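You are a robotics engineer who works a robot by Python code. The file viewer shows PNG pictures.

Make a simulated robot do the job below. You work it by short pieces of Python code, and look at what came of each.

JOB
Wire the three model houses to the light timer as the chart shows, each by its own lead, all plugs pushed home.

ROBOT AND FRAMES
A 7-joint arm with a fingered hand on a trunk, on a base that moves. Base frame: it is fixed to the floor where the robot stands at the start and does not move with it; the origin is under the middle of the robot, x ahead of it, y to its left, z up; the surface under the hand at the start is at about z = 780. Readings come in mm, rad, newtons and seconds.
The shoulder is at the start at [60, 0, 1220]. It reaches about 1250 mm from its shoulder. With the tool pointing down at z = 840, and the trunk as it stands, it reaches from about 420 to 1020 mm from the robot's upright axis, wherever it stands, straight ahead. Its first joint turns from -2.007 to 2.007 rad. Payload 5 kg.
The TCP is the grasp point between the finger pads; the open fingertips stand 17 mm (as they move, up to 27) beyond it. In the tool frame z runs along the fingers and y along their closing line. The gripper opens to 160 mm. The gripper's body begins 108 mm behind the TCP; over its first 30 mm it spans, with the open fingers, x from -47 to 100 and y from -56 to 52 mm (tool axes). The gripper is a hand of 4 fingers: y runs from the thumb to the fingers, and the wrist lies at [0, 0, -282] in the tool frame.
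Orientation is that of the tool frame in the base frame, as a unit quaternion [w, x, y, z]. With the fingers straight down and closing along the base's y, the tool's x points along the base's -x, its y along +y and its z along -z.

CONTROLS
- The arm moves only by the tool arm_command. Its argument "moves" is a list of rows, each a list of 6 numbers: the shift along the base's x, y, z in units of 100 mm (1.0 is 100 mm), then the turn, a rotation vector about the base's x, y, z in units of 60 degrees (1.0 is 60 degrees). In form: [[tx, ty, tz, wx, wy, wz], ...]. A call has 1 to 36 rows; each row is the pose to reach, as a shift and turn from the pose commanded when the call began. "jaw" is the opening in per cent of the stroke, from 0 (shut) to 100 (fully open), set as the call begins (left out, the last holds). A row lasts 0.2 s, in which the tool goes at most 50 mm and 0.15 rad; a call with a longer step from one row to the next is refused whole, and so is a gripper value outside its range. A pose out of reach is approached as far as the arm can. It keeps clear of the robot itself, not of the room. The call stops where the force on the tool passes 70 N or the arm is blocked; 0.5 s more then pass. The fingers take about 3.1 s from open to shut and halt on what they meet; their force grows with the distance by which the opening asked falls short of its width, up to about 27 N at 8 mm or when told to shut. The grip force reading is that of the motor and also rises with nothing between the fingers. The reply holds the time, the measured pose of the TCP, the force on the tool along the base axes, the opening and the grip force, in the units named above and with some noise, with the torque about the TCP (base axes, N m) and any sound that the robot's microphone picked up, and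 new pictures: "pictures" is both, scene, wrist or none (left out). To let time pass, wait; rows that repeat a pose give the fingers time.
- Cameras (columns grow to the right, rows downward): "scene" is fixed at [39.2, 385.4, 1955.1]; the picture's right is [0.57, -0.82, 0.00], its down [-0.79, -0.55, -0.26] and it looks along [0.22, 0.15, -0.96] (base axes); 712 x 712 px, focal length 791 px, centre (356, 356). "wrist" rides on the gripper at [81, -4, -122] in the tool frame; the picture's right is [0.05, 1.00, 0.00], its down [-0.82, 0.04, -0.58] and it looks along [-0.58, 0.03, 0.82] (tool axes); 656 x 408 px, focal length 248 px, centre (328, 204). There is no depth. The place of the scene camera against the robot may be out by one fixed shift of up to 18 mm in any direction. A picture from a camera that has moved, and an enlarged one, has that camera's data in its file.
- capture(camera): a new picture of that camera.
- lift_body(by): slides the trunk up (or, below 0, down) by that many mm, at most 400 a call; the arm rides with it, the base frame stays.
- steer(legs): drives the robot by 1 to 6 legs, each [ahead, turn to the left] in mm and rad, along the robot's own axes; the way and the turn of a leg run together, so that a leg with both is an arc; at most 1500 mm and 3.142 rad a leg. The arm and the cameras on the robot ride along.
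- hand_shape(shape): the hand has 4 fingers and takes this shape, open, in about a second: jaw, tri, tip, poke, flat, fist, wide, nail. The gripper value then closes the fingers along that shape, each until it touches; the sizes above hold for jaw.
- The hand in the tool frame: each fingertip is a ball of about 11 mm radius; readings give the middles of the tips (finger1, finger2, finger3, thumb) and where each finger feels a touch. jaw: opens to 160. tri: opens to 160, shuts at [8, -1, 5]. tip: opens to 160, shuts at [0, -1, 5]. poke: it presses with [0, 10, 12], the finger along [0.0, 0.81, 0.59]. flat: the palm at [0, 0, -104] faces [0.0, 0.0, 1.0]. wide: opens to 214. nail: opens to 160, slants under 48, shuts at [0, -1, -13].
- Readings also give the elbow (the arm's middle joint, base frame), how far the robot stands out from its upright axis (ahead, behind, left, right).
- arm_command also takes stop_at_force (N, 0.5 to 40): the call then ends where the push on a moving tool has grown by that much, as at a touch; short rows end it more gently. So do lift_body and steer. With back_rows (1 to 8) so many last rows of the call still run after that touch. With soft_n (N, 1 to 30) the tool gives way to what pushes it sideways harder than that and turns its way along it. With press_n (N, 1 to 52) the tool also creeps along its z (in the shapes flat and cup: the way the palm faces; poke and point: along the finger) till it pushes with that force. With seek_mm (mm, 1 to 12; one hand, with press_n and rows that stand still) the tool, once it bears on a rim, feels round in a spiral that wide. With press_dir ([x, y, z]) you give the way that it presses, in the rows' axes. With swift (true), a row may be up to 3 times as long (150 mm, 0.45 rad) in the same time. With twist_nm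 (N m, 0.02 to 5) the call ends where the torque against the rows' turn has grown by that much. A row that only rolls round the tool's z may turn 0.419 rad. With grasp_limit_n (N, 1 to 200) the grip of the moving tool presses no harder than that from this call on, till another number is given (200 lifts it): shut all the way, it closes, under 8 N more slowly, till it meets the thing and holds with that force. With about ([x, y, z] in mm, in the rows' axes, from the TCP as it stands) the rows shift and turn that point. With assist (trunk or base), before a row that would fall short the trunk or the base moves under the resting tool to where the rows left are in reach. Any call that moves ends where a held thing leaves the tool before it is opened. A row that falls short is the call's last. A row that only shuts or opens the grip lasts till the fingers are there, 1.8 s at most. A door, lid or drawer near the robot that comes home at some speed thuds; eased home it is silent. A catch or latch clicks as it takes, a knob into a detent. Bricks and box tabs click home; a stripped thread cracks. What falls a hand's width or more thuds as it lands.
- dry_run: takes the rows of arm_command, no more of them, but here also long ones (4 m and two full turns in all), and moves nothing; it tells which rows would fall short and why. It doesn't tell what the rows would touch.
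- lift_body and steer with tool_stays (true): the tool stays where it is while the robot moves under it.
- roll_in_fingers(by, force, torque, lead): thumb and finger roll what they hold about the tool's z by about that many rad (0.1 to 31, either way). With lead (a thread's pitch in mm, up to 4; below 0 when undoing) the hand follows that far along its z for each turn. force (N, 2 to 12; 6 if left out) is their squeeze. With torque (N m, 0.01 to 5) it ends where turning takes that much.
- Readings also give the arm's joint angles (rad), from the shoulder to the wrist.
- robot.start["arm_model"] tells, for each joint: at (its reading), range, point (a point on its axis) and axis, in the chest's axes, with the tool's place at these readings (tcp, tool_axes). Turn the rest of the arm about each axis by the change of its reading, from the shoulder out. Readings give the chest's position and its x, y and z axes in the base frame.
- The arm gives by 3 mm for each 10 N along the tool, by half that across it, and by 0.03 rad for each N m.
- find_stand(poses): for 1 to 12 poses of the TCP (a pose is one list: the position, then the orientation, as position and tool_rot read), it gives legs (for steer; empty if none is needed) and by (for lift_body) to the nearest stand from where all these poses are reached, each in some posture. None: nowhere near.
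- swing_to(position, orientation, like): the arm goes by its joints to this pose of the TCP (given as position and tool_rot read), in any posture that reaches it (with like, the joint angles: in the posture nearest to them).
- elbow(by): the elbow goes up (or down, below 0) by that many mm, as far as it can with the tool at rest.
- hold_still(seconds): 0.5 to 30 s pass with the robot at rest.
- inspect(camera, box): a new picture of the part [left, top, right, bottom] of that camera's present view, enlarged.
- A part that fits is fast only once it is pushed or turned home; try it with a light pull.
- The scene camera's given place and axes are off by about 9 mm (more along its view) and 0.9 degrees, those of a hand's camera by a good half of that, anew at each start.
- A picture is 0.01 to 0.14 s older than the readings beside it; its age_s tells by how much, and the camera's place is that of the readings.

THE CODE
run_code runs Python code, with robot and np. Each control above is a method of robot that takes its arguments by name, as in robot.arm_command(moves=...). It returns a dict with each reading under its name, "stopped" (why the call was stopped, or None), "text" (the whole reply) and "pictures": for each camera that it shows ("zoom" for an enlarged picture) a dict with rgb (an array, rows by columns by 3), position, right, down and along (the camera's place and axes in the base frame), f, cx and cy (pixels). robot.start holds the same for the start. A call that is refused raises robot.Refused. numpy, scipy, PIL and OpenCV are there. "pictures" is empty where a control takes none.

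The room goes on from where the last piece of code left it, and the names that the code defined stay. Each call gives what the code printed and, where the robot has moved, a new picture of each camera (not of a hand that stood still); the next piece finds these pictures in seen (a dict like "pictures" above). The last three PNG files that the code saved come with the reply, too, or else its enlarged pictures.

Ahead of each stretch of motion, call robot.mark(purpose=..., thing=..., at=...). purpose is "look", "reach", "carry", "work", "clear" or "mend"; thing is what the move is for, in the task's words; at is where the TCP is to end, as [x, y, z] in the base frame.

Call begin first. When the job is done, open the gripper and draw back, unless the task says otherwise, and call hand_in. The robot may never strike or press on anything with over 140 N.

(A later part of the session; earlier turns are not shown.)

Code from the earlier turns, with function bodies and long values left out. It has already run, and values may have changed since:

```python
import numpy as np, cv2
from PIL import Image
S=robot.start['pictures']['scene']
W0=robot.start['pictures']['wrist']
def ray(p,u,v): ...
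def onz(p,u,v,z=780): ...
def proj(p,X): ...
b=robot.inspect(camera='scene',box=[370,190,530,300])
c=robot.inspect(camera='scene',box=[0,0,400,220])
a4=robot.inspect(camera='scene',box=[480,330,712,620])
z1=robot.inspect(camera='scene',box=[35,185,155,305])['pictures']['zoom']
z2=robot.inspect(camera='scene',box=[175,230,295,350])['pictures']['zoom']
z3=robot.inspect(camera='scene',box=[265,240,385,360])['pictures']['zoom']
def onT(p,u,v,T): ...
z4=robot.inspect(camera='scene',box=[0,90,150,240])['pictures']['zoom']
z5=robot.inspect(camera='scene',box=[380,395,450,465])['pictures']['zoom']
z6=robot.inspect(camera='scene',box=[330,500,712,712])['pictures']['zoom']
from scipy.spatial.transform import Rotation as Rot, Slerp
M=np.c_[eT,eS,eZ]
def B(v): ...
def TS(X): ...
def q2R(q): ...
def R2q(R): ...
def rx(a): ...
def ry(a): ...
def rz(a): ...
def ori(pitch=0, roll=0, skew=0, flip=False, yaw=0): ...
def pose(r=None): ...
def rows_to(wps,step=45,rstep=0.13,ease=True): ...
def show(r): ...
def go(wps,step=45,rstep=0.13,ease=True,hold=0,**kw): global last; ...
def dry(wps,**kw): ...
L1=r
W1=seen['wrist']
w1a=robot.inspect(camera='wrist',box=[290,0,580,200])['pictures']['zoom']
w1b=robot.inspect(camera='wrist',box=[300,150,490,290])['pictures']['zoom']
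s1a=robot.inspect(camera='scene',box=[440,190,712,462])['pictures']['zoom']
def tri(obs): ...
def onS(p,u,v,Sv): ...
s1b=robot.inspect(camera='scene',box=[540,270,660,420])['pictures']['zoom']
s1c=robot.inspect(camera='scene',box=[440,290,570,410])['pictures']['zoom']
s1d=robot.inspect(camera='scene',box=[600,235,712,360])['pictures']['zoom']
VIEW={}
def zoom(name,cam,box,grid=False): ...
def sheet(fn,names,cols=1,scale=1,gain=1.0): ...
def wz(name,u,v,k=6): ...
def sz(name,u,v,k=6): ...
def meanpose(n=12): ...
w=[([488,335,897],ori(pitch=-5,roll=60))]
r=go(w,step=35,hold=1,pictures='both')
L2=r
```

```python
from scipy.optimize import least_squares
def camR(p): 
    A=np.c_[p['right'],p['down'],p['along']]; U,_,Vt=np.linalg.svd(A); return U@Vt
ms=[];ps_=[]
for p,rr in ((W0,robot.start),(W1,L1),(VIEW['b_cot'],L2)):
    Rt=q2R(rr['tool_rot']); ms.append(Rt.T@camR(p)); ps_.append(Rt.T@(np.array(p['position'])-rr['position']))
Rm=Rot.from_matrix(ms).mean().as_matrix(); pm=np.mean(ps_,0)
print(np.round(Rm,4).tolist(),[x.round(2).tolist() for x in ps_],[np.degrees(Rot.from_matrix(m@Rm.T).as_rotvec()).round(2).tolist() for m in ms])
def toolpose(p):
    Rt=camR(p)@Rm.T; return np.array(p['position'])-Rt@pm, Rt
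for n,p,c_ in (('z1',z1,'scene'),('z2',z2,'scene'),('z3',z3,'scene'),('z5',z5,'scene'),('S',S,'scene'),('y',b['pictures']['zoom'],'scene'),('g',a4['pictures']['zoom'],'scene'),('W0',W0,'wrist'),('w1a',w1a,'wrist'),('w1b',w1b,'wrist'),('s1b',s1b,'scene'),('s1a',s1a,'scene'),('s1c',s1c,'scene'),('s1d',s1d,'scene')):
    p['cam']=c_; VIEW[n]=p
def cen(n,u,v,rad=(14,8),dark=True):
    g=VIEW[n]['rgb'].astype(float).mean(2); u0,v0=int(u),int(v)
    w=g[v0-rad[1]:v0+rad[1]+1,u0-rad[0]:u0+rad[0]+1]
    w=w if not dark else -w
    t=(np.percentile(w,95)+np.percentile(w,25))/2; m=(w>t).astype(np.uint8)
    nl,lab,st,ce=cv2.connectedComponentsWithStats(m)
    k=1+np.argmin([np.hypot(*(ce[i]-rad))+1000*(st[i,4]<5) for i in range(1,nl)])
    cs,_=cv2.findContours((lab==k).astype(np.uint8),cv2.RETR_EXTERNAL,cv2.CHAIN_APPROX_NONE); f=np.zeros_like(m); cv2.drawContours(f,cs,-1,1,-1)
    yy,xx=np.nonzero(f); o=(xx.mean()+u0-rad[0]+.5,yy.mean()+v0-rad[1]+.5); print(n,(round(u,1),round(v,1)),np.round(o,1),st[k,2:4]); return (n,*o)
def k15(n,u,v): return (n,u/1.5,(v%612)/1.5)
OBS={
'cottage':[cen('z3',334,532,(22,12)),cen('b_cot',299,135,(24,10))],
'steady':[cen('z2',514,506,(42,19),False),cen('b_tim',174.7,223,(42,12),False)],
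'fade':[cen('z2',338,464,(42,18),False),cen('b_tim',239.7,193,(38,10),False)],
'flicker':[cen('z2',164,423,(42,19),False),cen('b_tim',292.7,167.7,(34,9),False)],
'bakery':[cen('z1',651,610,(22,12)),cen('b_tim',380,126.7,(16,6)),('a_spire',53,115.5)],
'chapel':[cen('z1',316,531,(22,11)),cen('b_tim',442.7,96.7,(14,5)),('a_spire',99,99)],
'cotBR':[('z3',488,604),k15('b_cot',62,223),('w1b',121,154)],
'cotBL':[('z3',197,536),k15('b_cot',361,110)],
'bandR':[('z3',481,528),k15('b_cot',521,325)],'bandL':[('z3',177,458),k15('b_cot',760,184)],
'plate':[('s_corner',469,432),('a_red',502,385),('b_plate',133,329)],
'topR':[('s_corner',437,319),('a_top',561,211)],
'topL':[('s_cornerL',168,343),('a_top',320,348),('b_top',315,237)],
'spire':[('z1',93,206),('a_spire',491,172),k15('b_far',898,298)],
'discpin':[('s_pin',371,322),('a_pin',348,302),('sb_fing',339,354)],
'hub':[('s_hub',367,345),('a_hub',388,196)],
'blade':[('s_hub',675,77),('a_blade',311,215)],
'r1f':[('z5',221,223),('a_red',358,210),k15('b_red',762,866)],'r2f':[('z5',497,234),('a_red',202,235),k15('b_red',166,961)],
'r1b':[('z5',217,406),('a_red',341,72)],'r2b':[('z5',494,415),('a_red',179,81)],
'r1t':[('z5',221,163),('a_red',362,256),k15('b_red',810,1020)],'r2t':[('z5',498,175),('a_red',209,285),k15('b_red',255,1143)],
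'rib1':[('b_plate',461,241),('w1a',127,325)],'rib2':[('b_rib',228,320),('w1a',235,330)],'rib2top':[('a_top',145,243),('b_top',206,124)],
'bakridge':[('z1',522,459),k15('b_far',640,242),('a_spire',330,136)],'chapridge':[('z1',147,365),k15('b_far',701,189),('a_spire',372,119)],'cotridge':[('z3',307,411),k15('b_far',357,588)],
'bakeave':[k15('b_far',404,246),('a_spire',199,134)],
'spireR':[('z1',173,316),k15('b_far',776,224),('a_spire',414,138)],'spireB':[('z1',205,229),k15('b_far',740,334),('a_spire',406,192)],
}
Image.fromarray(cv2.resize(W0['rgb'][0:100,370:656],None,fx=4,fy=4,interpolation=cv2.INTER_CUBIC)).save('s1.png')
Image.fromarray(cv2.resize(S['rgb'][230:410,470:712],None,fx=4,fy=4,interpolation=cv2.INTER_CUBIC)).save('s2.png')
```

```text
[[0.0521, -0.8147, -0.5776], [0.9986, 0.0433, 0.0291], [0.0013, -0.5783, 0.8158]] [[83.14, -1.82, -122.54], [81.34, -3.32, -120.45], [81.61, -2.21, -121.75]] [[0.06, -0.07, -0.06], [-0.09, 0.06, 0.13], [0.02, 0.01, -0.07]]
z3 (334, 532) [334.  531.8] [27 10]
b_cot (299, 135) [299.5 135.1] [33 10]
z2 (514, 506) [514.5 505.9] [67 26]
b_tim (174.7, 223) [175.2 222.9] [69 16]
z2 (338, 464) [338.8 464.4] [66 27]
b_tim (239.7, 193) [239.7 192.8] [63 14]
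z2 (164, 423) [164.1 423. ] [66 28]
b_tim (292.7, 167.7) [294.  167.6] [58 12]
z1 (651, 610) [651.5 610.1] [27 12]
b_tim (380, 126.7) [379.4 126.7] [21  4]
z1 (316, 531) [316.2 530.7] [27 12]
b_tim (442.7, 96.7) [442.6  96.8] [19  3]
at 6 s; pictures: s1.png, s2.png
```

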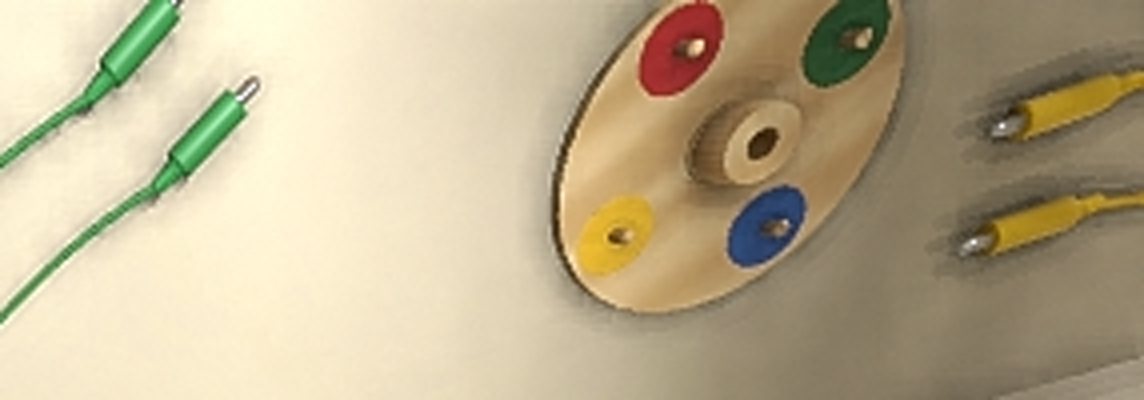

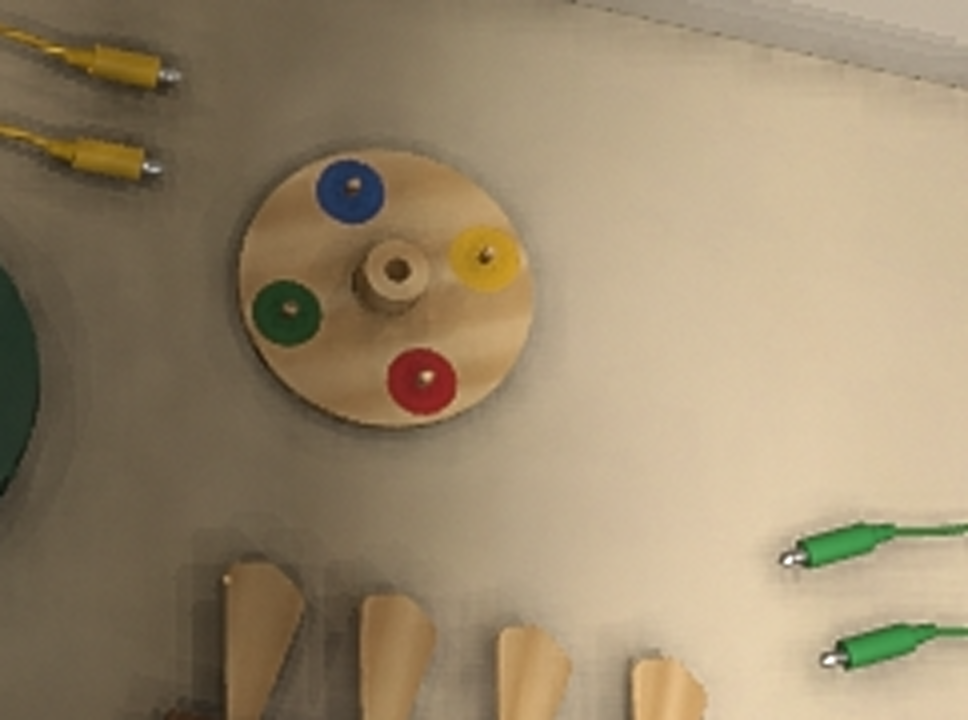

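```python
def w0(u,v): return ('W0',370+u/4,v/4)
def s0(u,v): return ('S',470+u/4,230+v/4)
OBS.update({'pred':[w0(681,48),s0(422,381)],'pblue':[w0(766,226),s0(350,191)],'pyel':[w0(616,235),s0(484,258)],'phole':[w0(762,143),s0(397,270)],
'g1t':[w0(255,79),s0(781,561)],'g1f':[w0(237,101),s0(805,554)],'g1b':[w0(178,166),s0(870,536)],'g2b':[w0(110,74),s0(910,639)],
'y1t':[w0(961,248),('y',647,375)],'y2t':[w0(991,129),('y',628,477)]})
TIPS=[('s_pin',509,335,'W1',[-30.3,124.2,-14.3],4),('s_pin',566,598,'W1',[30,124.2,-14.3],4),('sb_fing',148,178,'b_cot',[-30.3,124.2,-14.3],4),('sb_fing',103,455,'b_cot',[30,124.2,-14.3],4),
      ('b_th',343,198,None,[0,-29.2,4.2],10),('b_f2',329,222,None,[0,25.2,6.3],10)]
W1['cam']='wrist'; VIEW['W1']=W1
def key(p): return tuple(np.round(p['position'],1))
CAL={'x':np.zeros(12),'dv':{}}
def fix(p,x=None,dv=None):
    x=CAL['x'] if x is None else x; dv=CAL['dv'] if dv is None else dv
    q=dict(p); Rc=camR(p); o=np.array(p['position'],float)
    if p['cam']=='scene':
        o=o+x[0:3]; Rc=Rot.from_rotvec(x[3:6]).as_matrix()@Rc
    else:
        pt,Rt=toolpose(p); e=dv.get(key(p))
        if e is not None: pt=pt+e[:3]; Rt=Rot.from_rotvec(e[3:]).as_matrix()@Rt
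        o=pt+Rt@(pm+x[6:9]); Rc=Rt@Rot.from_rotvec(x[9:12]).as_matrix()@Rm; q['tp']=pt; q['tR']=Rt
    q.update(position=o,right=Rc[:,0],down=Rc[:,1],along=Rc[:,2]); return q
pm=np.array([81.,-4,-122])
EXTRA=[]
def BA(sv=0.4,sr=0.0007,verbose=True):
    names=list(OBS); used=sorted({o[0] for n in names for o in OBS[n]}|{t[0] for t in TIPS}|{t[3] for t in TIPS if t[3]})
    keys=sorted({key(VIEW[v]) for v in used if VIEW[v]['cam']=='wrist'})
    X0=np.array([tri([(fix(VIEW[v]),u,w) for v,u,w in OBS[n]])[0] for n in names])
    sc=np.r_[[1]*3,[1e-3]*3,[1]*3,[1e-3]*3]; sc2=np.r_[[1]*3,[1e-3]*3]
    def un(z):
        x=z[:12]*sc; dv={k:z[12+6*i:18+6*i]*sc2 for i,k in enumerate(keys)}; X=z[12+6*len(keys):].reshape(-1,3); return x,dv,X
    def res(z,rep=False):
        x,dv,X=un(z); F={v:fix(VIEW[v],x,dv) for v in used}; out=[]
        for n,Xi in zip(names,X):
            e=[]
            for v,u,w in OBS[n]:
                s=0.5 if v in('W0','S') else (0.7 if n in SOCK else 1.6)
                d=proj(F[v],Xi)-[u,w]; out+=list(d/s); e.append((v,d.round(1).tolist()))
            if rep: print(n,TS(Xi),e if verbose else '')
        for v,u,w,tv,t,s in TIPS:
            f=F[tv or v]; d=proj(F[v],f['tp']+f['tR']@np.array(t))-[u,w]; out+=list(d/s)
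            if rep: print('tip',v,d)
        P=dict(zip(names,X))
        for fn in EXTRA: out+=list(fn(P,F))
        out+=list(x[0:3]/14)+list(x[3:6]/0.012)+list(x[6:9]/3.5)+list(x[9:12]/0.007)
        for k in keys: out+=list(dv[k][:3]/sv)+list(dv[k][3:]/sr)
        return np.array(out)
    z0=np.r_[CAL['x']/sc,np.zeros(6*len(keys)),X0.ravel()]
    s=least_squares(res,z0,loss='soft_l1',f_scale=2); x,dv,X=un(s.x); CAL['x']=x; CAL['dv']=dv; res(s.x,True)
    C=np.linalg.inv(s.jac.T@s.jac); sd=np.sqrt(np.diag(C))
    print('cost',s.cost,len(s.fun)-len(z0)); print('x',s.x[:12],'\nsd',sd[:12]); print([(k,(v/sc2).round(2).tolist()) for k,v in dv.items()])
    for n in SOCK:
        i=12+6*len(keys)+3*names.index(n); print(n,'sd',np.sqrt(np.diag(M.T@C[i:i+3,i:i+3]@M)))
    return {n:TS(v) for n,v in zip(names,X)}
SOCK=['cottage','steady','fade','flicker','bakery','chapel']
def flat(P,F):
    zs=np.array([P[n][2] for n in ('r1f','r2f','r1b','r2b','g1f','g1b','g2b','y1t','y2t','r1t','r2t')]+[P['cotBR'][2]+6,P['cotBL'][2]+6])
    o=list((zs-zs.mean())/0.5)
    zs=np.array([P[n][2] for n in SOCK]); o+=list((zs-zs.mean())/0.2)
    o.append((P['topL'][2]-P['topR'][2])/0.3)
    return o
EXTRA[:]=[flat]
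PT=BA()
```

```text
cottage [495.3 492.6 816.9] [('z3', [0.1, -0.4]), ('b_cot', [-0.1, -0.3])]
steady [495.5 583.9 816.9] [('z2', [0.1, -0.3]), ('b_tim', [-0.1, -0.3])]
fade [495.3 629.5 816.9] [('z2', [0.1, -0.3]), ('b_tim', [-0.1, -0.3])]
flicker [495.2 675.2 816.9] [('z2', [0.0, -0.2]), ('b_tim', [-0.1, -0.3])]
bakery [494.6 765.5 817. ] [('z1', [-0.1, -0.3]), ('b_tim', [0.0, -0.0]), ('a_spire', [-1.0, -0.4])]
chapel [494.3 854.8 816.7] [('z1', [0.1, 0.5]), ('b_tim', [0.1, -0.1]), ('a_spire', [8.5, 1.9])]
cotBR [496.2 454.1 781.6] [('z3', [-0.8, 0.5]), ('b_cot', [-0.4, 0.5]), ('w1b', [-0.8, 0.1])]
cotBL [495.9 530.7 781.3] [('z3', [0.1, 0.2]), ('b_cot', [0.3, 0.1])]
bandR [496.  454.7 846.7] [('z3', [-0.3, 0.6]), ('b_cot', [0.0, 0.5])]
bandL [495.6 530.7 846.5] [('z3', [0.0, -0.1]), ('b_cot', [-0.0, -0.1])]
plate [436.6 398.1 784.2] [('s_corner', [0.2, -0.4]), ('a_red', [-0.5, 0.2]), ('b_plate', [0.3, -0.4])]
topR [ 397.   399.4 1043.4] [('s_corner', [-0.1, 0.2]), ('a_top', [0.2, 0.2])]
topL [ 395.7  816.1 1043.5] [('s_cornerL', [0.1, -0.3]), ('a_top', [-0.6, -0.9]), ('b_top', [0.1, 0.2])]
spire [508.7 855.7 977.8] [('z1', [0.1, -0.5]), ('a_spire', [-1.0, -0.5]), ('b_far', [0.7, -0.1])]
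discpin [548.8 339.5 842.2] [('s_pin', [-1.3, 1.5]), ('a_pin', [0.1, 1.1]), ('sb_fing', [0.5, -0.3])]
hub [362.1 226.7 806.3] [('s_hub', [-0.1, -0.3]), ('a_hub', [-0.1, -0.2])]
blade [442.1 169.3 810.5] [('s_hub', [-0.3, -2.0]), ('a_blade', [-0.2, -0.6])]
r1f [402.5 347.5 787.4] [('z5', [0.2, 2.6]), ('a_red', [0.1, 0.8]), ('b_red', [0.4, 0.7])]
r2f [410.7 308.7 787.4] [('z5', [0.1, 1.6]), ('a_red', [0.3, 0.1]), ('b_red', [0.1, 0.6])]
r1b [376.9 342.2 787.5] [('z5', [-0.3, -0.8]), ('a_red', [-0.6, -1.0])]
r2b [385.2 303.4 787.6] [('z5', [-0.5, -0.8]), ('a_red', [-0.8, -0.7])]
r1t [411.2 349.5 786.9] [('z5', [0.9, 2.1]), ('a_red', [0.6, 0.6]), ('b_red', [0.8, 0.5])]
r2t [419.5 310.5 787.2] [('z5', [-0.1, -0.6]), ('a_red', [1.3, 1.2]), ('b_red', [-0.6, -0.6])]
rib1 [425.7 466.6 793.6] [('b_plate', [0.1, 0.1]), ('w1a', [-0.5, -0.3])]
rib2 [425.4 723.8 786.8] [('b_rib', [0.2, -0.1]), ('w1a', [-0.7, 0.6])]
rib2top [365.9 736.5 986.8] [('a_top', [0.0, -0.6]), ('b_top', [-0.0, 0.5])]
bakridge [491.2 765.8 925.5] [('z1', [0.1, -0.4]), ('b_far', [0.8, 0.4]), ('a_spire', [-1.3, -1.1])]
chapridge [490.8 854.9 930.4] [('z1', [0.1, -0.3]), ('b_far', [0.4, 0.3]), ('a_spire', [-0.7, -0.9])]
cotridge [491.9 492.9 920.5] [('z3', [0.7, -1.3]), ('b_far', [-0.1, -1.1])]
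bakeave [492.4 729.2 884.8] [('b_far', [0.2, -0.2]), ('a_spire', [-0.2, 0.2])]
spireR [496.8 844.  948.9] [('z1', [-0.8, 2.9]), ('b_far', [0.3, 6.5]), ('a_spire', [0.2, 0.6])]
spireB [519.8 844.5 948.3] [('z1', [-0.0, -0.1]), ('b_far', [0.4, 0.5]), ('a_spire', [-0.6, -0.8])]
pred [603.7 125.  787. ] [('W0', [0.0, 0.1]), ('S', [-0.0, 0.1])]
pblue [673.1 164.9 786.4] [('W0', [-0.0, -0.0]), ('S', [0.0, -0.0])]
pyel [658.5 110.5 786.7] [('W0', [-0.0, -0.1]), ('S', [0.0, -0.1])]
phole [638.6 145.1 803.9] [('W0', [-0.1, -0.1]), ('S', [0.0, -0.1])]
g1t [566.9 -17.1 785.6] [('W0', [0.1, 0.2]), ('S', [0.0, 0.2])]
g1f [571.2 -24.5 787.4] [('W0', [-0.0, 0.1]), ('S', [-0.1, 0.2])]
g1b [584.2 -47.  787.4] [('W0', [-0.1, 0.0]), ('S', [-0.1, -0.0])]
g2b [549.  -66.7 787.4] [('W0', [-0.2, -0.2]), ('S', [-0.0, -0.3])]
y1t [703.6 237.  787.4] [('W0', [-0.2, -0.4]), ('y', [-0.0, -0.8])]
y2t [664.2 236.  787.4] [('W0', [0.0, 0.1]), ('y', [-0.0, 0.3])]
tip s_pin [ 3.1 -1. ]
tip s_pin [3.2 0.4]
tip sb_fing [-3.8  2.8]
tip sb_fing [-4.9 -0. ]
tip b_th [-4.2 12.2]
tip b_f2 [ 0.6 -2.2]
cost 55.62543251832301 104
x [ -2.5   7.  -25.4   4.6   1.1   4.7   1.2  -3.    8.7  -3.9   1.1   2.5] 
sd [2.2 3.5 2.9 3.3 2.4 1.5 0.5 0.7 0.6 0.9 1.9 1.4]
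[((np.float64(309.5), np.float64(355.9), np.float64(958.6)), [-0.09, 0.11, 0.42, 0.84, 0.67, 0.32]), ((np.float64(361.8), np.float64(267.5), np.float64(1011.5)), [0.13, 0.02, -0.28, -0.47, -0.53, -0.32]), ((np.float64(554.9), np.float64(36.5), np.float64(1233.8)), [-0.03, -0.14, -0.1, -0.25, 0.01, 0.12])]
cottage sd [0.8 1.3 1.1]
steady sd [0.9 1.6 1.1]
fade sd [0.9 1.8 1.1]
flicker sd [1.  2.  1.1]
bakery sd [1.1 2.5 1.2]
chapel sd [1.2 3.  1.2]
at 6 s; pictures: none, as the robot has not moved
```

```python
FA=fix(VIEW['W1']); FB=fix(VIEW['b_cot'])
def intool(p,f):
    q=dict(p); Rt=f['tR']; q['position']=Rt.T@(p['position']-f['tp'])
    for k in('right','down','along'): q[k]=Rt.T@p[k]
    return q
def onx(p,u,v,x):
    o,d=ray(p,u,v); return o+d*(x-o[0])/d[0]
Wt=intool(FA,FA); print('cam',Wt['position'])
for n,(u,v,x) in dict(thDIP=(249,205,13),thPIP=(156,257,16),f2DIP=(418,206,12),f2PIP=(484,270,13),f1DIP=(623,182,42),f1PIP=(660,240,43)).items(): print(n,onx(Wt,u,v,x))
A=intool(fix(VIEW['s1b']),FA); Bv=intool(fix(VIEW['sb_hand']),FB); A2=intool(fix(VIEW['s1c']),FA); B2=intool(fix(VIEW['sb_fing']),FB)
print('block',tri([(A,327,77),(Bv,435,47)]),tri([(A,342,92),(Bv,452,70)]))
print('screw',tri([(A,506,272),(Bv,511,379)]))
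print('f1 dip',tri([(A2,265,449),(B2,216,534)]),'f1 pip',tri([(A2,452,445),(B2,410,585)]),'f3 dip',tri([(A2,209,208),(B2,261,258)]),'f3 pip',tri([(A2,391,206),(B2,450,308)]))
print('th dip',tri([(A2,452,579),(B2,448,649)]),'th pip',tri([(A2,624,570),(B2,624,692)]))
for u,v in ((297,54),(435,47),(452,70),(450,115)): print([onx(Bv,u,v,x) for x in (-45,-47,-50)])
def draw(p,segs,fn=None,im=None):
    im=np.ascontiguousarray(np.clip(p['rgb']*1.3,0,255).astype(np.uint8)) if im is None else im
    for a_,b_,c_ in segs: cv2.line(im,tuple(np.round(proj(p,a_)).astype(int)),tuple(np.round(proj(p,b_)).astype(int)),c_,1,cv2.LINE_AA)
    if fn: Image.fromarray(im).save(fn)
    return im
def boxsegs(lo,hi,c=(255,0,0)):
    import itertools
    V=[np.array(v) for v in itertools.product(*zip(lo,hi))]
    return [(a_,b_,c) for i,a_ in enumerate(V) for b_ in V[i+1:] if (a_!=b_).sum()==1]
sg=boxsegs([-47,-56,-138],[47,52,-104])+boxsegs([68,-19,-147],[100,11,-108],(0,255,0))+boxsegs([-34,-34,-245],[34,34,-207],(255,255,0))+boxsegs([-29,-29,-205],[29,29,-167],(0,255,255))+boxsegs([-45,-45,-327],[45,45,-237],(255,0,255))
Image.fromarray(np.hstack([draw(A,sg),draw(Bv,sg)])).save('s1.png')
Image.fromarray(np.hstack([draw(intool(fix(VIEW['s1d']),FA),sg),draw(intool(fix(VIEW['sb_wrist']),FB),sg)])).save('s2.png')
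```

```text
cam [  82.2   -7.  -113.3]
thDIP [ 13.  -40.3 -18.7]
thPIP [ 16.  -62.1 -54.7]
f2DIP [ 12.   41.8 -12.6]
f2PIP [ 13.   53.7 -53.3]
f1DIP [ 42.  102.5 -35.3]
f1PIP [ 43.   78.5 -67.9]
block (array([ -64.6,    6.1, -155.1]), [[0.5, 0.3], [-0.4, -0.6]]) (array([ -63. ,   -1.9, -156.3]), [[1.5, 1.0], [-1.3, -1.8]])
screw (array([  17.9,   25.2, -184.8]), [[0.9, 0.6], [-0.8, -1.0]])
f1 dip (array([ 40. , 105.9, -33.3]), [[1.7, 1.2], [-1.3, -1.7]]) f1 pip (array([ 41.3,  78.8, -64.3]), [[1.9, 1.3], [-1.4, -1.9]]) f3 dip (array([-21.2, 104.5, -32.8]), [[1.7, 1.2], [-1.4, -1.7]]) f3 pip (array([-20. ,  77.4, -63.7]), [[0.9, 0.6], [-0.7, -0.9]])
th dip (array([ 13.7, -37.5, -19.1]), [[-0.7, -0.5], [0.5, 0.7]]) th pip (array([ 16.1, -60.9, -53.4]), [[-1.3, -0.9], [1.0, 1.3]])
[array([ -45. ,   48. , -141.2]), array([ -47. ,   43.7, -139.6]), array([ -50. ,   37.3, -137.1])]
[array([ -45. ,   47.9, -170. ]), array([ -47. ,   43.6, -168.5]), array([ -50. ,   37.2, -166.2])]
[array([ -45. ,   36.4, -170. ]), array([ -47. ,   32.1, -168.5]), array([ -50. ,   25.6, -166.2])]
[array([ -45. ,   14.2, -162.9]), array([ -47. ,    9.7, -161.3]), array([ -50.,    3., -159.])]
at 6 s; pictures: s1.png, s2.png
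```

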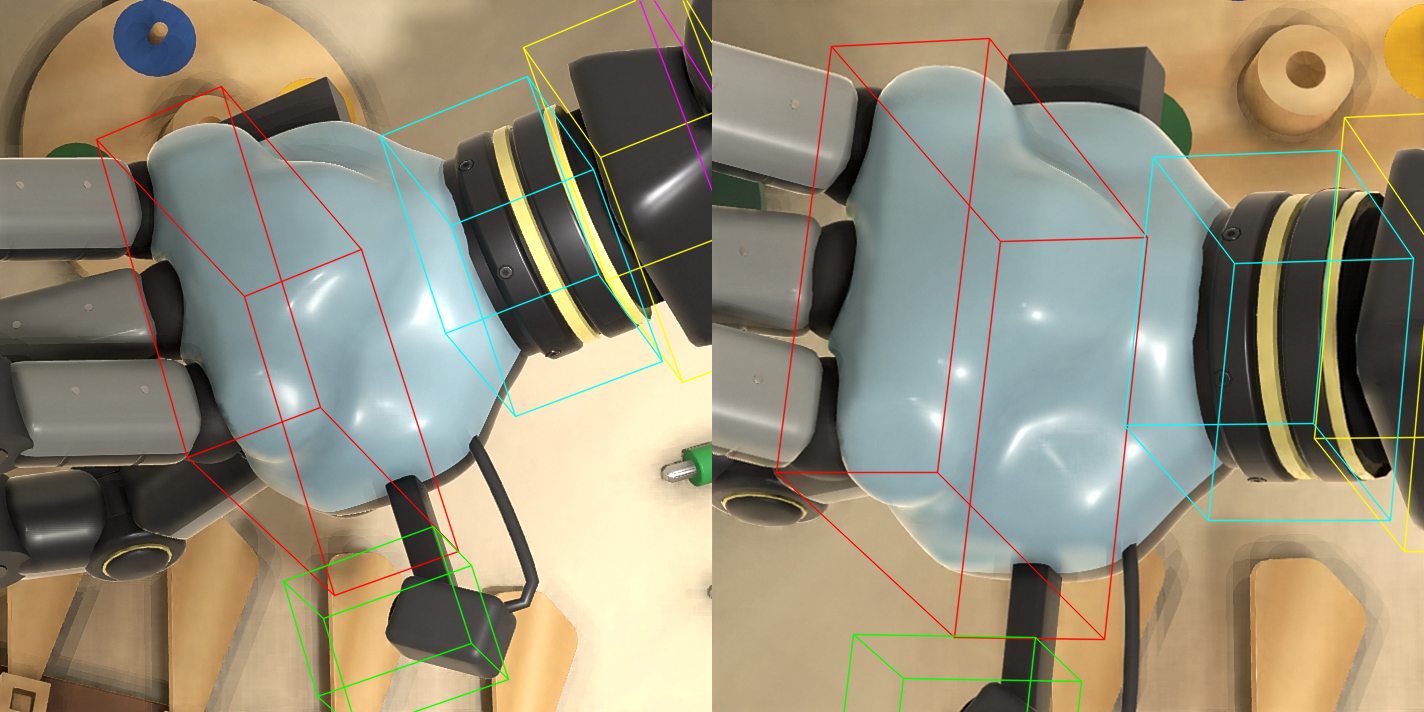

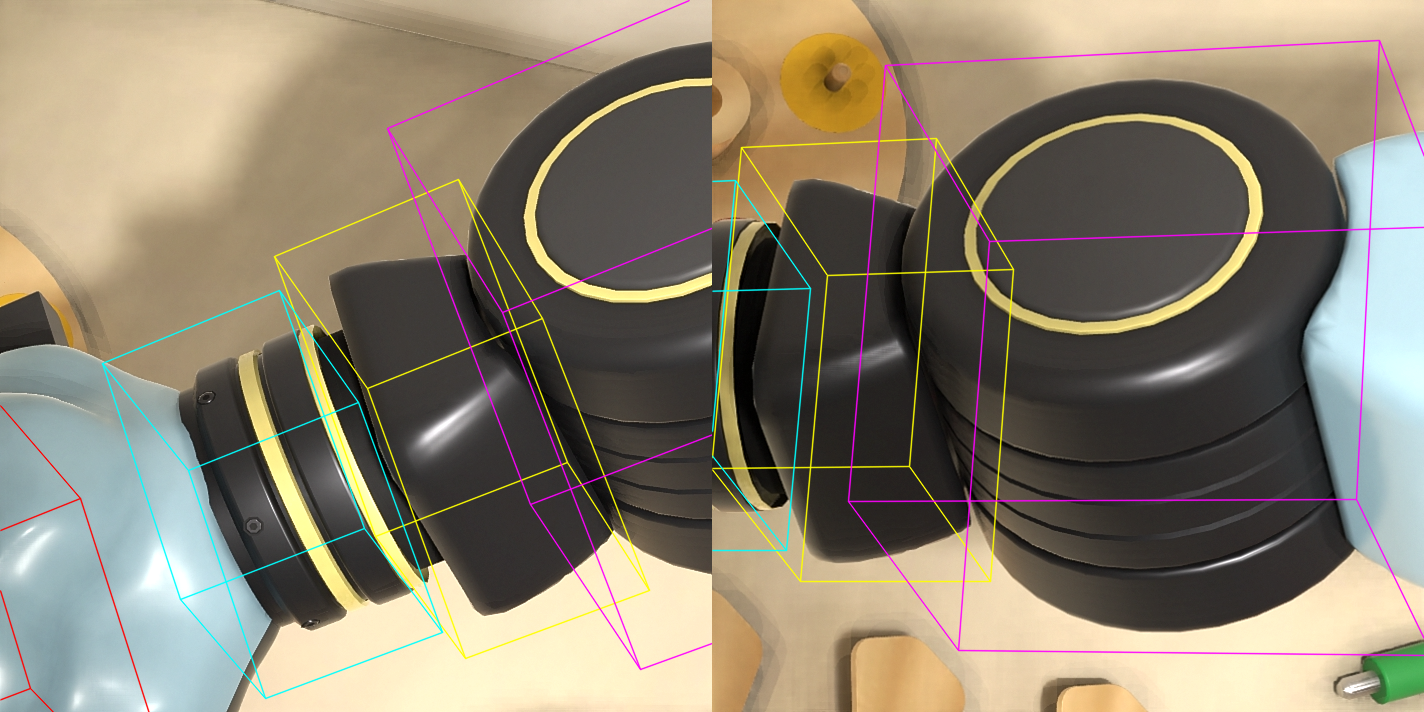

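```python
def F(n): return fix(VIEW[n])
ZT=781.4
print('rib1',TS(onz(F('b_plate'),461,241,784.3)),TS(onz(F('w1a'),127,325,784.3)),'rib2',TS(onz(F('b_rib'),228,320,784.3)),TS(onz(F('w1a'),235,330,784.3)))
print('rib1top',TS(onz(F('a_top'),118,112,987)),TS(onT(F('a_top'),118,112,366)))
VIEW['z4']=z4; z4['cam']='scene'; VIEW['z6']=z6; z6['cam']='scene'
for u,v in ((515,303),(433,527)): print('table left',TS(onz(F('z4'),u,v,ZT)))
for u,v in ((490,297),(413,517)): print('band',TS(onz(F('z4'),u,v,ZT)))
for u,v,z in ((122,497,80),(52,712,80),(135,500,0),(77,712,0)): print('skirt',TS(onz(F('S'),u,v,z)))
print('tableleft wrist',TS(onz(F('b_tim'),585/1.5,118/1.5,ZT)),TS(onz(F('b_rib'),362,300,ZT)))
for n,(v_,u,v,T) in dict(timTL=('z2',32,347,495.5),timTR=('z2',607,483,495.5),cEL=('z3',140,416,492),cER=('z3',492,500,492),chEL=('z1',47,386,491),chER=('z1',358,462,491),bEL=('z1',394,474,491.2)).items(): print(n,TS(onT(F(v_),u,v,T)))
print('timer',TS(tri([(F('z2'),607,483),(F('b_tim'),391/1.5,415/1.5)])[0]),TS(tri([(F('z2'),32,347),(F('b_tim'),642/1.5,260/1.5)])[0]),TS(onz(F('z2'),685,233,855)))
print('bak chimney',TS(tri([(F('z1'),686,309),(F('b_far'),581/1.5,471/1.5)])[0]),TS(tri([(F('z1'),700,263),(F('b_far'),562/1.5,536/1.5)])[0]))
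for n,(u,v) in dict(chBL=(243,549),chBR=(488,607),bBL=(548,622)).items(): print(n,TS(onz(F('z1'),u,v,ZT)))
print('cot chim',TS(onz(F('z3'),463,253,922)),TS(onz(F('z3'),426,199,922)),'cot back',TS(onz(F('z3'),391,101,920.5)))
print('disc',TS(onz(F('s_pin'),360,366,803)),TS(onz(F('s_pin'),65,375,803)))
print('chart',[TS(onz(fix(dict(c['pictures']['zoom'],cam='scene')),u,v,z)) for u,v,z in((141,261,938),(650,375,938),(678,112,1180))])
print('back',TS(onz(F('y'),0,53,ZT)),TS(onz(F('y'),712,208,ZT)),TS(onz(F('y'),0,30,ZT)))
```

```text
rib1 [426.4 480.5 784.3] [425.8 482.3 784.3] rib2 [425.6 731.1 784.3] [424.6 732.9 784.3]
rib1top [369.  469.6 987. ] [366.  486.9 986.1]
table left [710.4 907.9 781.4]
table left [624.1 907.5 781.4]
band [710.5 917.  781.4]
band [625.9 915.3 781.4]
skirt [204.5 928.7  80. ]
skirt [-269.3  928.7   80. ]
skirt [206.6 920.8   0. ]
skirt [-274.6  898.8    0. ]
tableleft wrist [496.9 909.9 781.4] [419.5 899.4 781.4]
timTL [495.5 701.7 853.5]
timTR [495.5 556.  854.6]
cEL [492.  535.5 885.1]
cER [492.  450.3 885.1]
chEL [491.  893.8 895.3]
chER [491.  816.3 893.8]
bEL [491.2 808.5 890.5]
timer [497.5 557.  849. ] [496.4 702.8 849.8] [562.2 554.7 855. ]
bak chimney [533.5 739.7 928.5] [546.4 740.1 928.4]
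chBL [495.1 887.6 781.4]
chBR [495.3 820.3 781.4]
bBL [495.1 803.8 781.4]
cot chim [536.5 467.9 922. ] [547.2 479.4 922. ] cot back [569.2 493.5 920.5]
disc [551.  338.9 803. ] [531.  409.2 803. ]
chart [array([638. , 876.1, 938. ]), array([639.7, 462.7, 938. ]), array([ 701.4,  462. , 1180. ])]
back [772.6 486.6 781.4] [774.6 226.2 781.4] [781.5 488.8 781.4]
at 6 s; pictures: none, as the robot has not moved
```

```python
import itertools
def sdpoly(P,V):
    V=np.array(V,float); E=np.roll(V,-1,0)-V; W=P[:,None,:]-V[None]
    t=np.clip((W*E).sum(2)/(E*E).sum(1),0,1); D=np.linalg.norm(W-t[...,None]*E,axis=2).min(1)
    cr=E[None,:,0]*W[...,1]-E[None,:,1]*W[...,0]; ins=(cr>=0).all(1)|(cr<=0).all(1)
    return np.where(ins,-D,D)
def ext(P,ax,lo,hi,V):
    o=[i for i in range(3) if i!=ax]; a_=sdpoly(P[:,o],V); b_=np.maximum(lo-P[:,ax],P[:,ax]-hi)
    return np.minimum(np.maximum(a_,b_),0)+np.hypot(np.maximum(a_,0),np.maximum(b_,0))
def rect(a0,a1,b0,b1): return [(a0,b0),(a1,b0),(a1,b1),(a0,b1)]
def house(n,c,hw,T,zr,ze):
    return {n:(0,T,T+71,rect(c-hw,c+hw,ZT,ze-8)),n+'roof':(0,T-3.8,T+75,[(c-hw-4.3,ze-5),(c+hw+4.3,ze-5),(c+hw+4.3,ze),(c,zr),(c-hw-4.3,ze)])}
OB={}
def world(dS=lambda s:s,dT=0):
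    OB.clear()
    OB.update(house('cot',dS(492.7),38.5,495.8+dT,920.5,885)); OB.update(house('bak',dS(765.6),38.5,495.1+dT,925.5,890)); OB.update(house('chap',dS(854.8),34.5,494.8+dT,930.4,895))
    c=dS(855)
    OB.update({'timer':(0,495.5+dT,563+dT,rect(dS(555),dS(704),ZT,855)),'tower':(0,497+dT,520+dT,rect(c-11.5,c+11.5,900,949)),'spire':(1,c-7,c+7,[(497+dT,949),(520+dT,949),(508.7+dT,978)]),
    'chim1':(0,536+dT,548+dT,rect(dS(467),dS(480),900,923.5)),'chim2':(0,533+dT,546+dT,rect(dS(740),dS(752),900,928.5)),
    'placard':(1,dS(398.5),dS(817),[(397+dT,1043.5),(393.5+dT,1045.5),(241+dT,781.4),(245.7+dT,781.4)]),'plate':(1,dS(398),dS(817),rect(243+dT,436.6+dT,770,784.3)),
    'rib1':(1,dS(481),dS(484),[(426+dT,784),(366+dT,987),(247+dT,784)]),'rib2':(1,dS(731.5),dS(734.5),[(425.5+dT,784),(366+dT,987),(247+dT,784)]),
    'wall':(1,dS(927),1200,rect(-500,900,0,2000)),'back':(0,790,900,rect(-900,1000,0,2000)),'table':(1,-600,908,rect(195,775,700,ZT)),
    'chart':(1,460,878,[(638,936),(704,1190),(760,1190),(760,936)]),
    'disc':(2,ZT,804,[(551+74*np.cos(a_),339+74*np.sin(a_)) for a_ in np.linspace(0,2*np.pi,16,endpoint=False)]),'dpin':(2,ZT,843,rect(544,554,334,344)),
    'hub':(2,ZT,807,[(362+37*np.cos(a_),227+37*np.sin(a_)) for a_ in np.linspace(0,2*np.pi,12,endpoint=False)]),'tree':(2,ZT,825,rect(265,289,235,259)),
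    'rack':(2,ZT,822,rect(420,530,-20,197)),'platter':(2,ZT,804,[(638+54*np.cos(a_),145+54*np.sin(a_)) for a_ in np.linspace(0,2*np.pi,12,endpoint=False)]),
    'shaft':(2,ZT,900,rect(372,400,-18,12))})
world()
def chain(pts,rs,step=5):
    o=[]
    for (a_,b_),ra,rb in zip(zip(pts,pts[1:]),rs,rs[1:]):
        a_=np.array(a_,float);b_=np.array(b_,float);n=int(np.linalg.norm(b_-a_)/step)+2
        o+=[np.r_[a_+(b_-a_)*f,min(ra,rb) if 0<f<1 else (ra if f==0 else rb)] for f in np.linspace(0,1,n)]
    return np.array(o)
def boxpts(lo,hi,r=0,step=7):
    g=[np.linspace(l+r,h-r,max(2,int((h-l-2*r)/step)+2)) for l,h in zip(lo,hi)]; G=np.array(list(itertools.product(*g)))
    m=np.zeros(len(G),bool)
    for i in range(3): m|=(G[:,i]==g[i][0])|(G[:,i]==g[i][-1])
    return np.c_[G[m],np.full(m.sum(),r)]
def handpts(op=12):
    e=(op-12)/2
    H={'f2':chain([(0,15.3+e,6),(0,32+e,-12),(0,50+.4*e,-52),(0,42,-104)],[11,12.5,13,12]),
     'th':chain([(0,-19-e,4.2),(0,-32-.9*e,-18),(0,-58-.4*e,-54),(0,-42,-108)],[11.5,13,15.5,13]),
     'palm':np.vstack([boxpts([-48,-56,-150],[48,52,-104],4),chain([(0,0,-145),(0,0,-165)],[40,36])]),
     'cam':np.vstack([boxpts([74,-18,-149],[101,10,-112],3),boxpts([47,-8,-142],[80,2,-128],2)]),
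     'blk':boxpts([-65,-8,-157],[-45,8,-127],1),
     'flange':chain([(0,0,-175),(0,0,-212)],[30.5,30.5]),
     'link6':np.array([(38*np.cos(a_)*k,38*np.sin(a_)*k,z,3) for a_ in np.linspace(0,2*np.pi,24,endpoint=False) for z,k in((-218,1),(-230,.95),(-243,.92))]),
     'wrist':np.array([(0,0,-282,52.)])}
    for n,x in(('f1',30.2),('f3',-30.4)): H[n]=chain([(x,124.3,-14.3),(x,104.5,-33),(x,78,-64),(x,42,-105)],[11,12.3,12.5,12])
    return H
def clear(p,R,op=12,extra=None,skip=(),top=4,H=None):
    H=dict(H or handpts(op)); 
    if extra: H.update(extra)
    ns=list(H); A_=np.vstack([H[n] for n in ns]); lab=np.repeat(np.arange(len(ns)),[len(H[n]) for n in ns]); P=np.array(p)+A_[:,:3]@R.T; out=[]
    for on,(ax,lo,hi,V) in OB.items():
        if on in skip: continue
        V_=np.array(V); l=np.insert(V_.min(0),ax,lo); h=np.insert(V_.max(0),ax,hi)
        m=np.linalg.norm(np.maximum(0,np.maximum(l-P,P-h)),axis=1)-A_[:,3]<35
        if not m.any(): continue
        d=ext(P[m],ax,lo,hi,V)-A_[m,3]; lm=lab[m]
        for k in np.unique(lm): out.append((round(float(d[lm==k].min()),1),ns[k],on))
    return sorted(out)[:top] or [(35,'-','-')]
H12=handpts(12)
def sockpose(sock,pitch,roll,skew,flip,d,back=0,gz=9.5):
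    R=ori(pitch,roll,skew,flip); return np.array(sock)-[d+back,0,0]-R@np.array([0,-1.8,gz]),R
SK={n:np.array([PT[n][0]+.3,PT[n][1],PT[n][2]]) for n in SOCK}
def score(n,pitch,roll,skew,flip,d):
    return min(clear(*sockpose(SK[n],pitch,roll,skew,flip,d,bk),H=H12,top=1)[0] for bk in(0,11))
import time; t0=time.time()
print(ori(0,0,10,True)[:,1],ori(0,0,10,False)[:,1])
for n,flip,rp,rr in (('cottage',True,(0,3,6),(-5,0,5)),('steady',False,(-3,0,3),(5,10,15)),('fade',True,(0,3,6),(-20,-10,0,10)),('flicker',True,(0,3,6),(-12,-6,0)),('bakery',True,(0,3,6),(-8,-4,0,4)),('chapel',True,(28,33,38,43),(-4,-2,0))):
    for sk in (0,5,10,14):
        s_=-sk if flip else sk
        best=max((score(n,p_,r_,s_,flip,23),p_,r_) for p_ in rp for r_ in rr); print(n,sk,best)
print(time.time()-t0)
```

```text
[ 0.2 -1.   0. ] [-0.2  1.   0. ]
cottage 0 ((10.8, 'th', 'cotroof'), 3, 0)
cottage 5 ((8.9, 'th', 'cot'), 3, -5)
cottage 10 ((5.7, 'th', 'cot'), 3, -5)
cottage 14 ((3.0, 'th', 'cot'), 3, -5)
steady 0 ((1.5, 'palm', 'cotroof'), 0, 15)
steady 5 ((1.8, 'th', 'cotroof'), 0, 15)
steady 10 ((1.1, 'th', 'cot'), 3, 15)
steady 14 ((-2.7, 'th', 'cot'), 3, 15)
fade 0 ((-15.3, 'f1', 'cotroof'), 0, -20)
fade 5 ((-7.5, 'f1', 'cotroof'), 6, 10)
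fade 10 ((2.3, 'f1', 'cotroof'), 6, -20)
fade 14 ((2.4, 'f1', 'cotroof'), 3, 0)
flicker 0 ((1.9, 'f1', 'timer'), 3, -12)
flicker 5 ((2.8, 'f1', 'timer'), 3, -12)
flicker 10 ((1.9, 'link6', 'placard'), 6, -6)
flicker 14 ((0.2, 'th', 'bak'), 6, -12)
bakery 0 ((-4.9, 'f1', 'timer'), 6, -8)
bakery 5 ((-2.1, 'f1', 'timer'), 6, -8)
bakery 10 ((1.7, 'link6', 'placard'), 6, -8)
bakery 14 ((0.5, 'th', 'chap'), 6, -4)
chapel 0 ((-3.0, 'f1', 'bak'), 28, -2)
chapel 5 ((-10.9, 'f3', 'rib2'), 43, -4)
chapel 10 ((-9.5, 'f3', 'rib2'), 28, -4)
chapel 14 ((-5.7, 'f3', 'rib2'), 43, 0)
3.094545602798462
at 6 s; pictures: none, as the robot has not moved
```

```python
from scipy.optimize import minimize
def full(n,pitch,roll,skew,flip,d):
    return [clear(*sockpose(SK[n],pitch,roll,skew,flip,d,bk),H=H12,top=3) for bk in(0,11)]
for n,flip,x0s,sks in (('steady',False,[(0,13)],(0,4,8)),('fade',True,[(4,0),(5,-20),(3,-30)],(8,10,12)),('flicker',True,[(3,-12)],(0,4,8)),('bakery',True,[(5,-8),(4,-12)],(0,4,8,10)),('chapel',True,[(33,-2),(45,-2)],(-2,0,2))):
  for d in (23,):
    for sk in sks:
        s_=-sk if flip else sk
        bs=[minimize(lambda x:-score(n,x[0],x[1],s_,flip,d)[0],x0,method='Nelder-Mead',options=dict(initial_simplex=[x0,np.add(x0,(2,0)),np.add(x0,(0,3))],xatol=.3,fatol=.1,maxfev=40)) for x0 in x0s]
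        b_=min(bs,key=lambda s:s.fun); print(n,'d',d,'skew',sk,b_.x,-b_.fun,full(n,*b_.x,s_,flip,d))
```

```text
steady d 23 skew 0 [ 0.4 13.7] 4.1 [[(4.1, 'f3', 'timer'), (4.4, 'palm', 'cotroof'), (6.8, 'th', 'cotroof')], [(4.3, 'cam', 'placard'), (4.4, 'palm', 'cotroof'), (4.5, 'f3', 'timer')]]
steady d 23 skew 4 [ 0.9 14.3] 3.9 [[(3.9, 'th', 'cotroof'), (4.2, 'palm', 'cotroof'), (4.6, 'th', 'cot')], [(4.2, 'cam', 'placard'), (5.1, 'palm', 'cotroof'), (10.1, 'f3', 'timer')]]
steady d 23 skew 8 [ 2.7 15.6] 2.7 [[(2.7, 'th', 'cot'), (2.9, 'th', 'cotroof'), (3.2, 'palm', 'cotroof')], [(3.1, 'cam', 'placard'), (5.0, 'palm', 'cotroof'), (13.7, 'th', 'cot')]]
fade d 23 skew 8 [  3.9 -28.7] 0.0 [[(0.0, 'palm', 'bakroof'), (0.3, 'f1', 'cotroof'), (4.5, 'th', 'timer')], [(1.1, 'palm', 'bakroof'), (1.4, 'wrist', 'placard'), (10.0, 'f1', 'cotroof')]]
fade d 23 skew 10 [  5.2 -23.4] 2.4 [[(2.4, 'f1', 'cotroof'), (3.4, 'th', 'timer'), (10.1, 'th', 'bakroof')], [(3.6, 'wrist', 'placard'), (4.3, 'link6', 'placard'), (13.3, 'f1', 'cotroof')]]
fade d 23 skew 12 [  5.2 -15.7] 3.7 [[(3.7, 'f1', 'cotroof'), (3.7, 'th', 'timer'), (10.3, 'f1', 'cot')], [(3.7, 'link6', 'placard'), (13.4, 'wrist', 'placard'), (13.9, 'th', 'timer')]]
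flicker d 23 skew 0 [  5.2 -12.5] 3.9 [[(3.9, 'palm', 'bakroof'), (4.1, 'f1', 'timer'), (12.0, 'th', 'timer')], [(4.6, 'link6', 'placard'), (4.6, 'palm', 'bakroof'), (5.3, 'f1', 'timer')]]
flicker d 23 skew 4 [  5.  -12.8] 4.6 [[(4.6, 'f1', 'timer'), (4.7, 'palm', 'bakroof'), (8.7, 'th', 'bak')], [(5.3, 'link6', 'placard'), (6.0, 'palm', 'bakroof'), (10.2, 'f1', 'timer')]]
flicker d 23 skew 8 [  5.2 -10.5] 5.1 [[(5.1, 'th', 'bak'), (5.3, 'f1', 'timer'), (5.6, 'th', 'bakroof')], [(5.2, 'link6', 'placard'), (12.7, 'palm', 'bakroof'), (14.7, 'flange', 'placard')]]
bakery d 23 skew 0 [  6.6 -10.1] -0.1 [[(-0.1, 'f1', 'timer'), (-0.1, 'palm', 'tower'), (2.7, 'palm', 'spire')], [(-0.1, 'link6', 'placard'), (2.1, 'f1', 'timer'), (5.0, 'palm', 'tower')]]
bakery d 23 skew 4 [  5.9 -10.6] 1.1 [[(1.1, 'f1', 'timer'), (1.3, 'palm', 'tower'), (2.8, 'palm', 'spire')], [(2.2, 'link6', 'placard'), (2.5, 'palm', 'tower'), (6.3, 'palm', 'spire')]]
bakery d 23 skew 8 [ 5.  -9.9] 4.9 [[(4.9, 'f1', 'timer'), (4.9, 'palm', 'tower'), (5.2, 'th', 'chap')], [(5.1, 'link6', 'placard'), (6.9, 'palm', 'tower'), (9.5, 'palm', 'spire')]]
bakery d 23 skew 10 [  5.4 -10.2] 3.7 [[(3.7, 'th', 'chap'), (5.1, 'th', 'chaproof'), (5.5, 'palm', 'tower')], [(3.8, 'link6', 'placard'), (7.5, 'palm', 'tower'), (10.3, 'palm', 'bakroof')]]
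chapel d 23 skew -2 [35.8 -2.6] -1.7 [[(-1.7, 'th', 'wall'), (-1.6, 'f1', 'bak'), (7.2, 'f1', 'bakroof')], [(-1.7, 'f3', 'rib2'), (-1.7, 'th', 'wall'), (4.2, 'palm', 'placard')]]
chapel d 23 skew 0 [29.1 -2.8] -2.7 [[(-2.3, 'f1', 'bak'), (-2.2, 'th', 'wall'), (5.6, 'f1', 'bakroof')], [(-2.7, 'f3', 'rib2'), (-2.2, 'th', 'wall'), (7.3, 'palm', 'placard')]]
chapel d 23 skew 2 [25.3 -4.9] -4.2 [[(-4.2, 'th', 'wall'), (-3.8, 'cam', 'spire'), (-0.6, 'f1', 'bak')], [(-4.2, 'th', 'wall'), (-3.7, 'f3', 'rib2'), (-0.4, 'wrist', 'wall')]]
at 6 s; pictures: none, as the robot has not moved
```

```python
print('thumb open',onx(intool(F('W0'),F('W0')),132,263,16))
from scipy.optimize import differential_evolution
for flip,bd in ((True,[(0,20),(0,28),(-13,13),(16,24)]),(True,[(20,60),(-6,20),(-13,13),(16,24)]),(False,[(0,40),(35,80),(-13,13),(16,24)])):
    s=differential_evolution(lambda x:-score('chapel',x[0],x[1],x[2],flip,x[3])[0],bd,maxiter=22,popsize=9,seed=1,tol=0,polish=False)
    print(flip,s.x,-s.fun,full('chapel',s.x[0],s.x[1],s.x[2],flip,s.x[3]))
```

```text
thumb open [ 16.  -68.2 -57.6]
True [11.6  2.3 -5.3 18.3] -5.1 [[(-5.1, 'f1', 'bak'), (-5.1, 'f1', 'bakroof'), (-4.0, 'palm', 'tower')], [(-4.9, 'f3', 'rib2'), (-4.8, 'cam', 'spire'), (-1.5, 'link6', 'placard')]]
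True [59.5 -0.7 10.1 17.9] 1.1 [[(1.1, 'th', 'wall'), (1.7, 'f1', 'bak'), (2.0, 'palm', 'placard')], [(1.1, 'palm', 'placard'), (1.1, 'th', 'wall'), (2.7, 'f3', 'rib2')]]
False [11.9 61.7  6.2 21.6] -5.0 [[(-5.0, 'palm', 'rib2'), (-4.9, 'blk', 'bakroof'), (-4.5, 'cam', 'rib2')], [(-5.0, 'palm', 'rib2'), (-4.5, 'cam', 'rib2'), (-3.7, 'blk', 'bakroof')]]
at 6 s; pictures: none, as the robot has not moved
```

```python
sz('sk1',120,550); sz('sk2',70,660); wz('b_corner',370,285,4); wz('b_wall',410,75)
sheet('s1.png',['sk1','sk2'],cols=2,gain=1.4); sheet('s2.png',['b_corner','b_wall'],cols=2,gain=1.3)
```

```text
at 6 s; pictures: s1.png, s2.png
```

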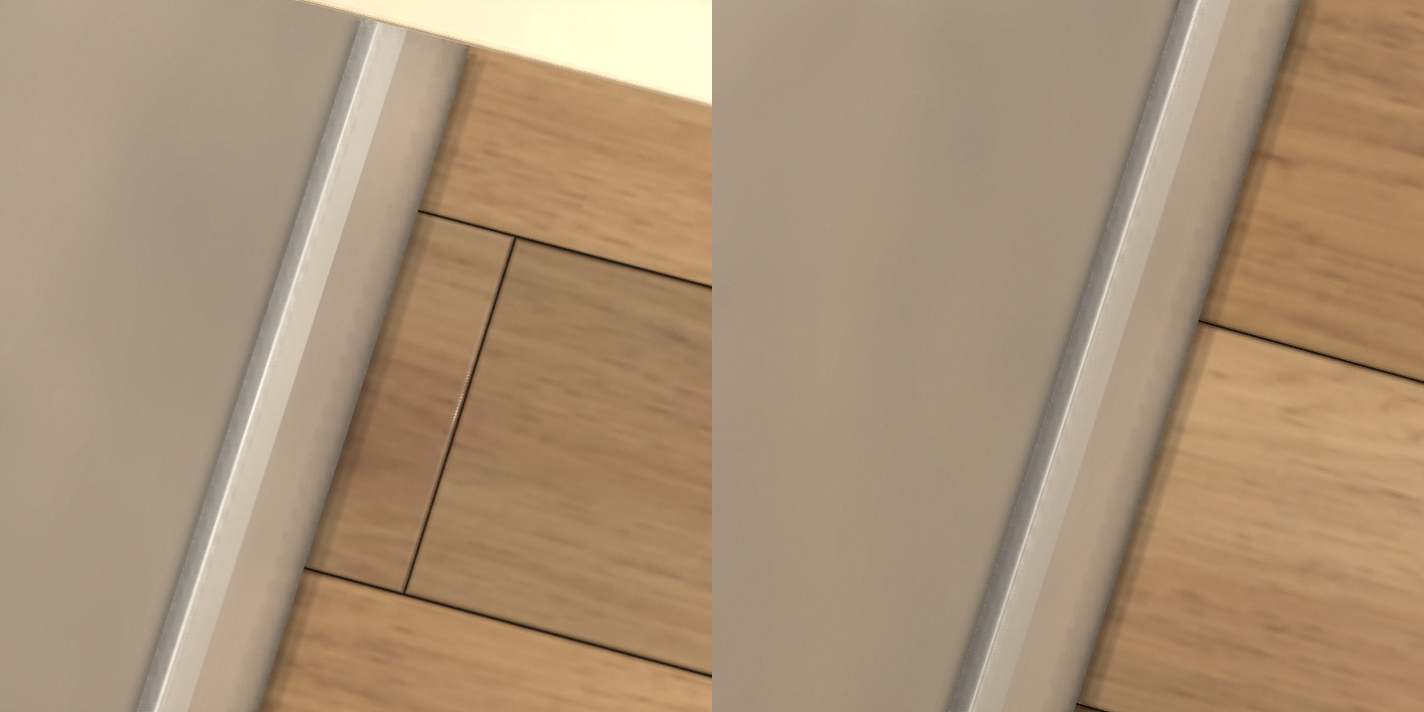

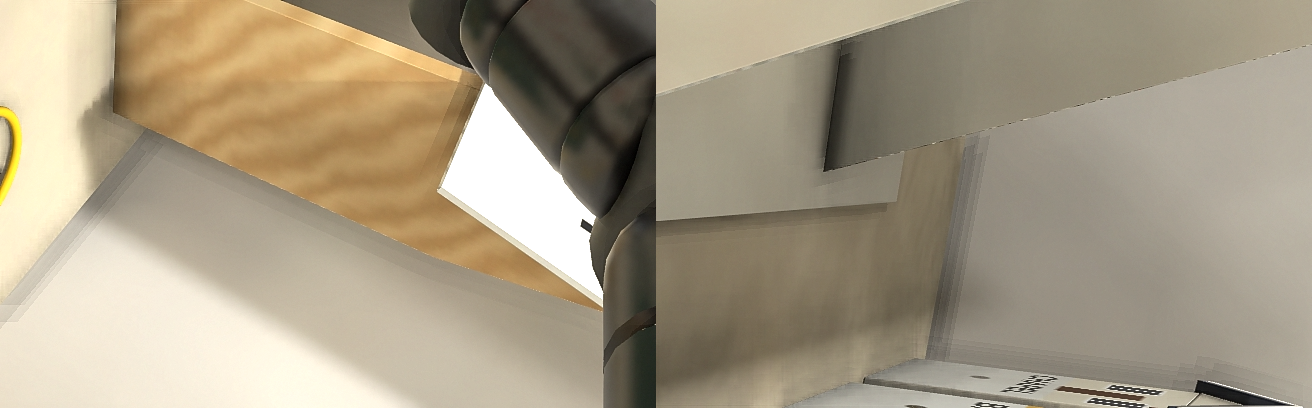

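```python
for n,u,v in (('sk1',419,211),('sk1',305,568),('sk2',1199-712,321),('sk2',1078-712,704)): print('foot',TS(onz(F(n),u,v,0)))
Sf=np.mean([TS(onz(F(n),u,v,0))[1] for n,u,v in (('sk1',419,211),('sk1',305,568))])
print('front top',TS(onS(F('sk1'),407,29,Sf)),TS(onS(F('sk1'),188,711,Sf)),'bevel',TS(onS(F('sk1'),381,23,Sf+5)))
for z in (70,80,90,100): print(z,'wall line',TS(onz(F('sk1'),360,19,z)),TS(onz(F('sk1'),136,711,z)))
print('table left',TS(onz(F('b_wall'),963-656,140,ZT)),TS(onz(F('b_wall'),926-656,358,ZT)),'plate end',TS(onz(F('b_wall'),897-656,202,784.3)))
print('table front',TS(onz(F('sk1'),300,1,ZT)),TS(onz(F('sk1'),711,105,ZT)))
```

```text
foot [145.6 912.    0. ]
foot [  5.4 912.    0. ]
foot [-134.8  911.9    0. ]
foot [-274.9  911.4    0. ]
front top [210.5 912.   90. ] [-45.5 912.   88.1] bevel [209.9 917.  107.4]
70 wall line [210.1 936.9  70. ] [-52.4 936.3  70. ]
80 wall line [209.9 933.8  80. ] [-51.2 933.1  80. ]
90 wall line [209.7 930.6  90. ] [-50. 930.  90.]
100 wall line [209.5 927.5 100. ] [-48.8 926.9 100. ]
table left [415.7 903.4 781.4] [496.4 908.4 781.4] plate end [435.7 815.7 784.3]
table front [196.6 729.2 781.4] [197.1 626.6 781.4]
at 6 s; pictures: none, as the robot has not moved
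```

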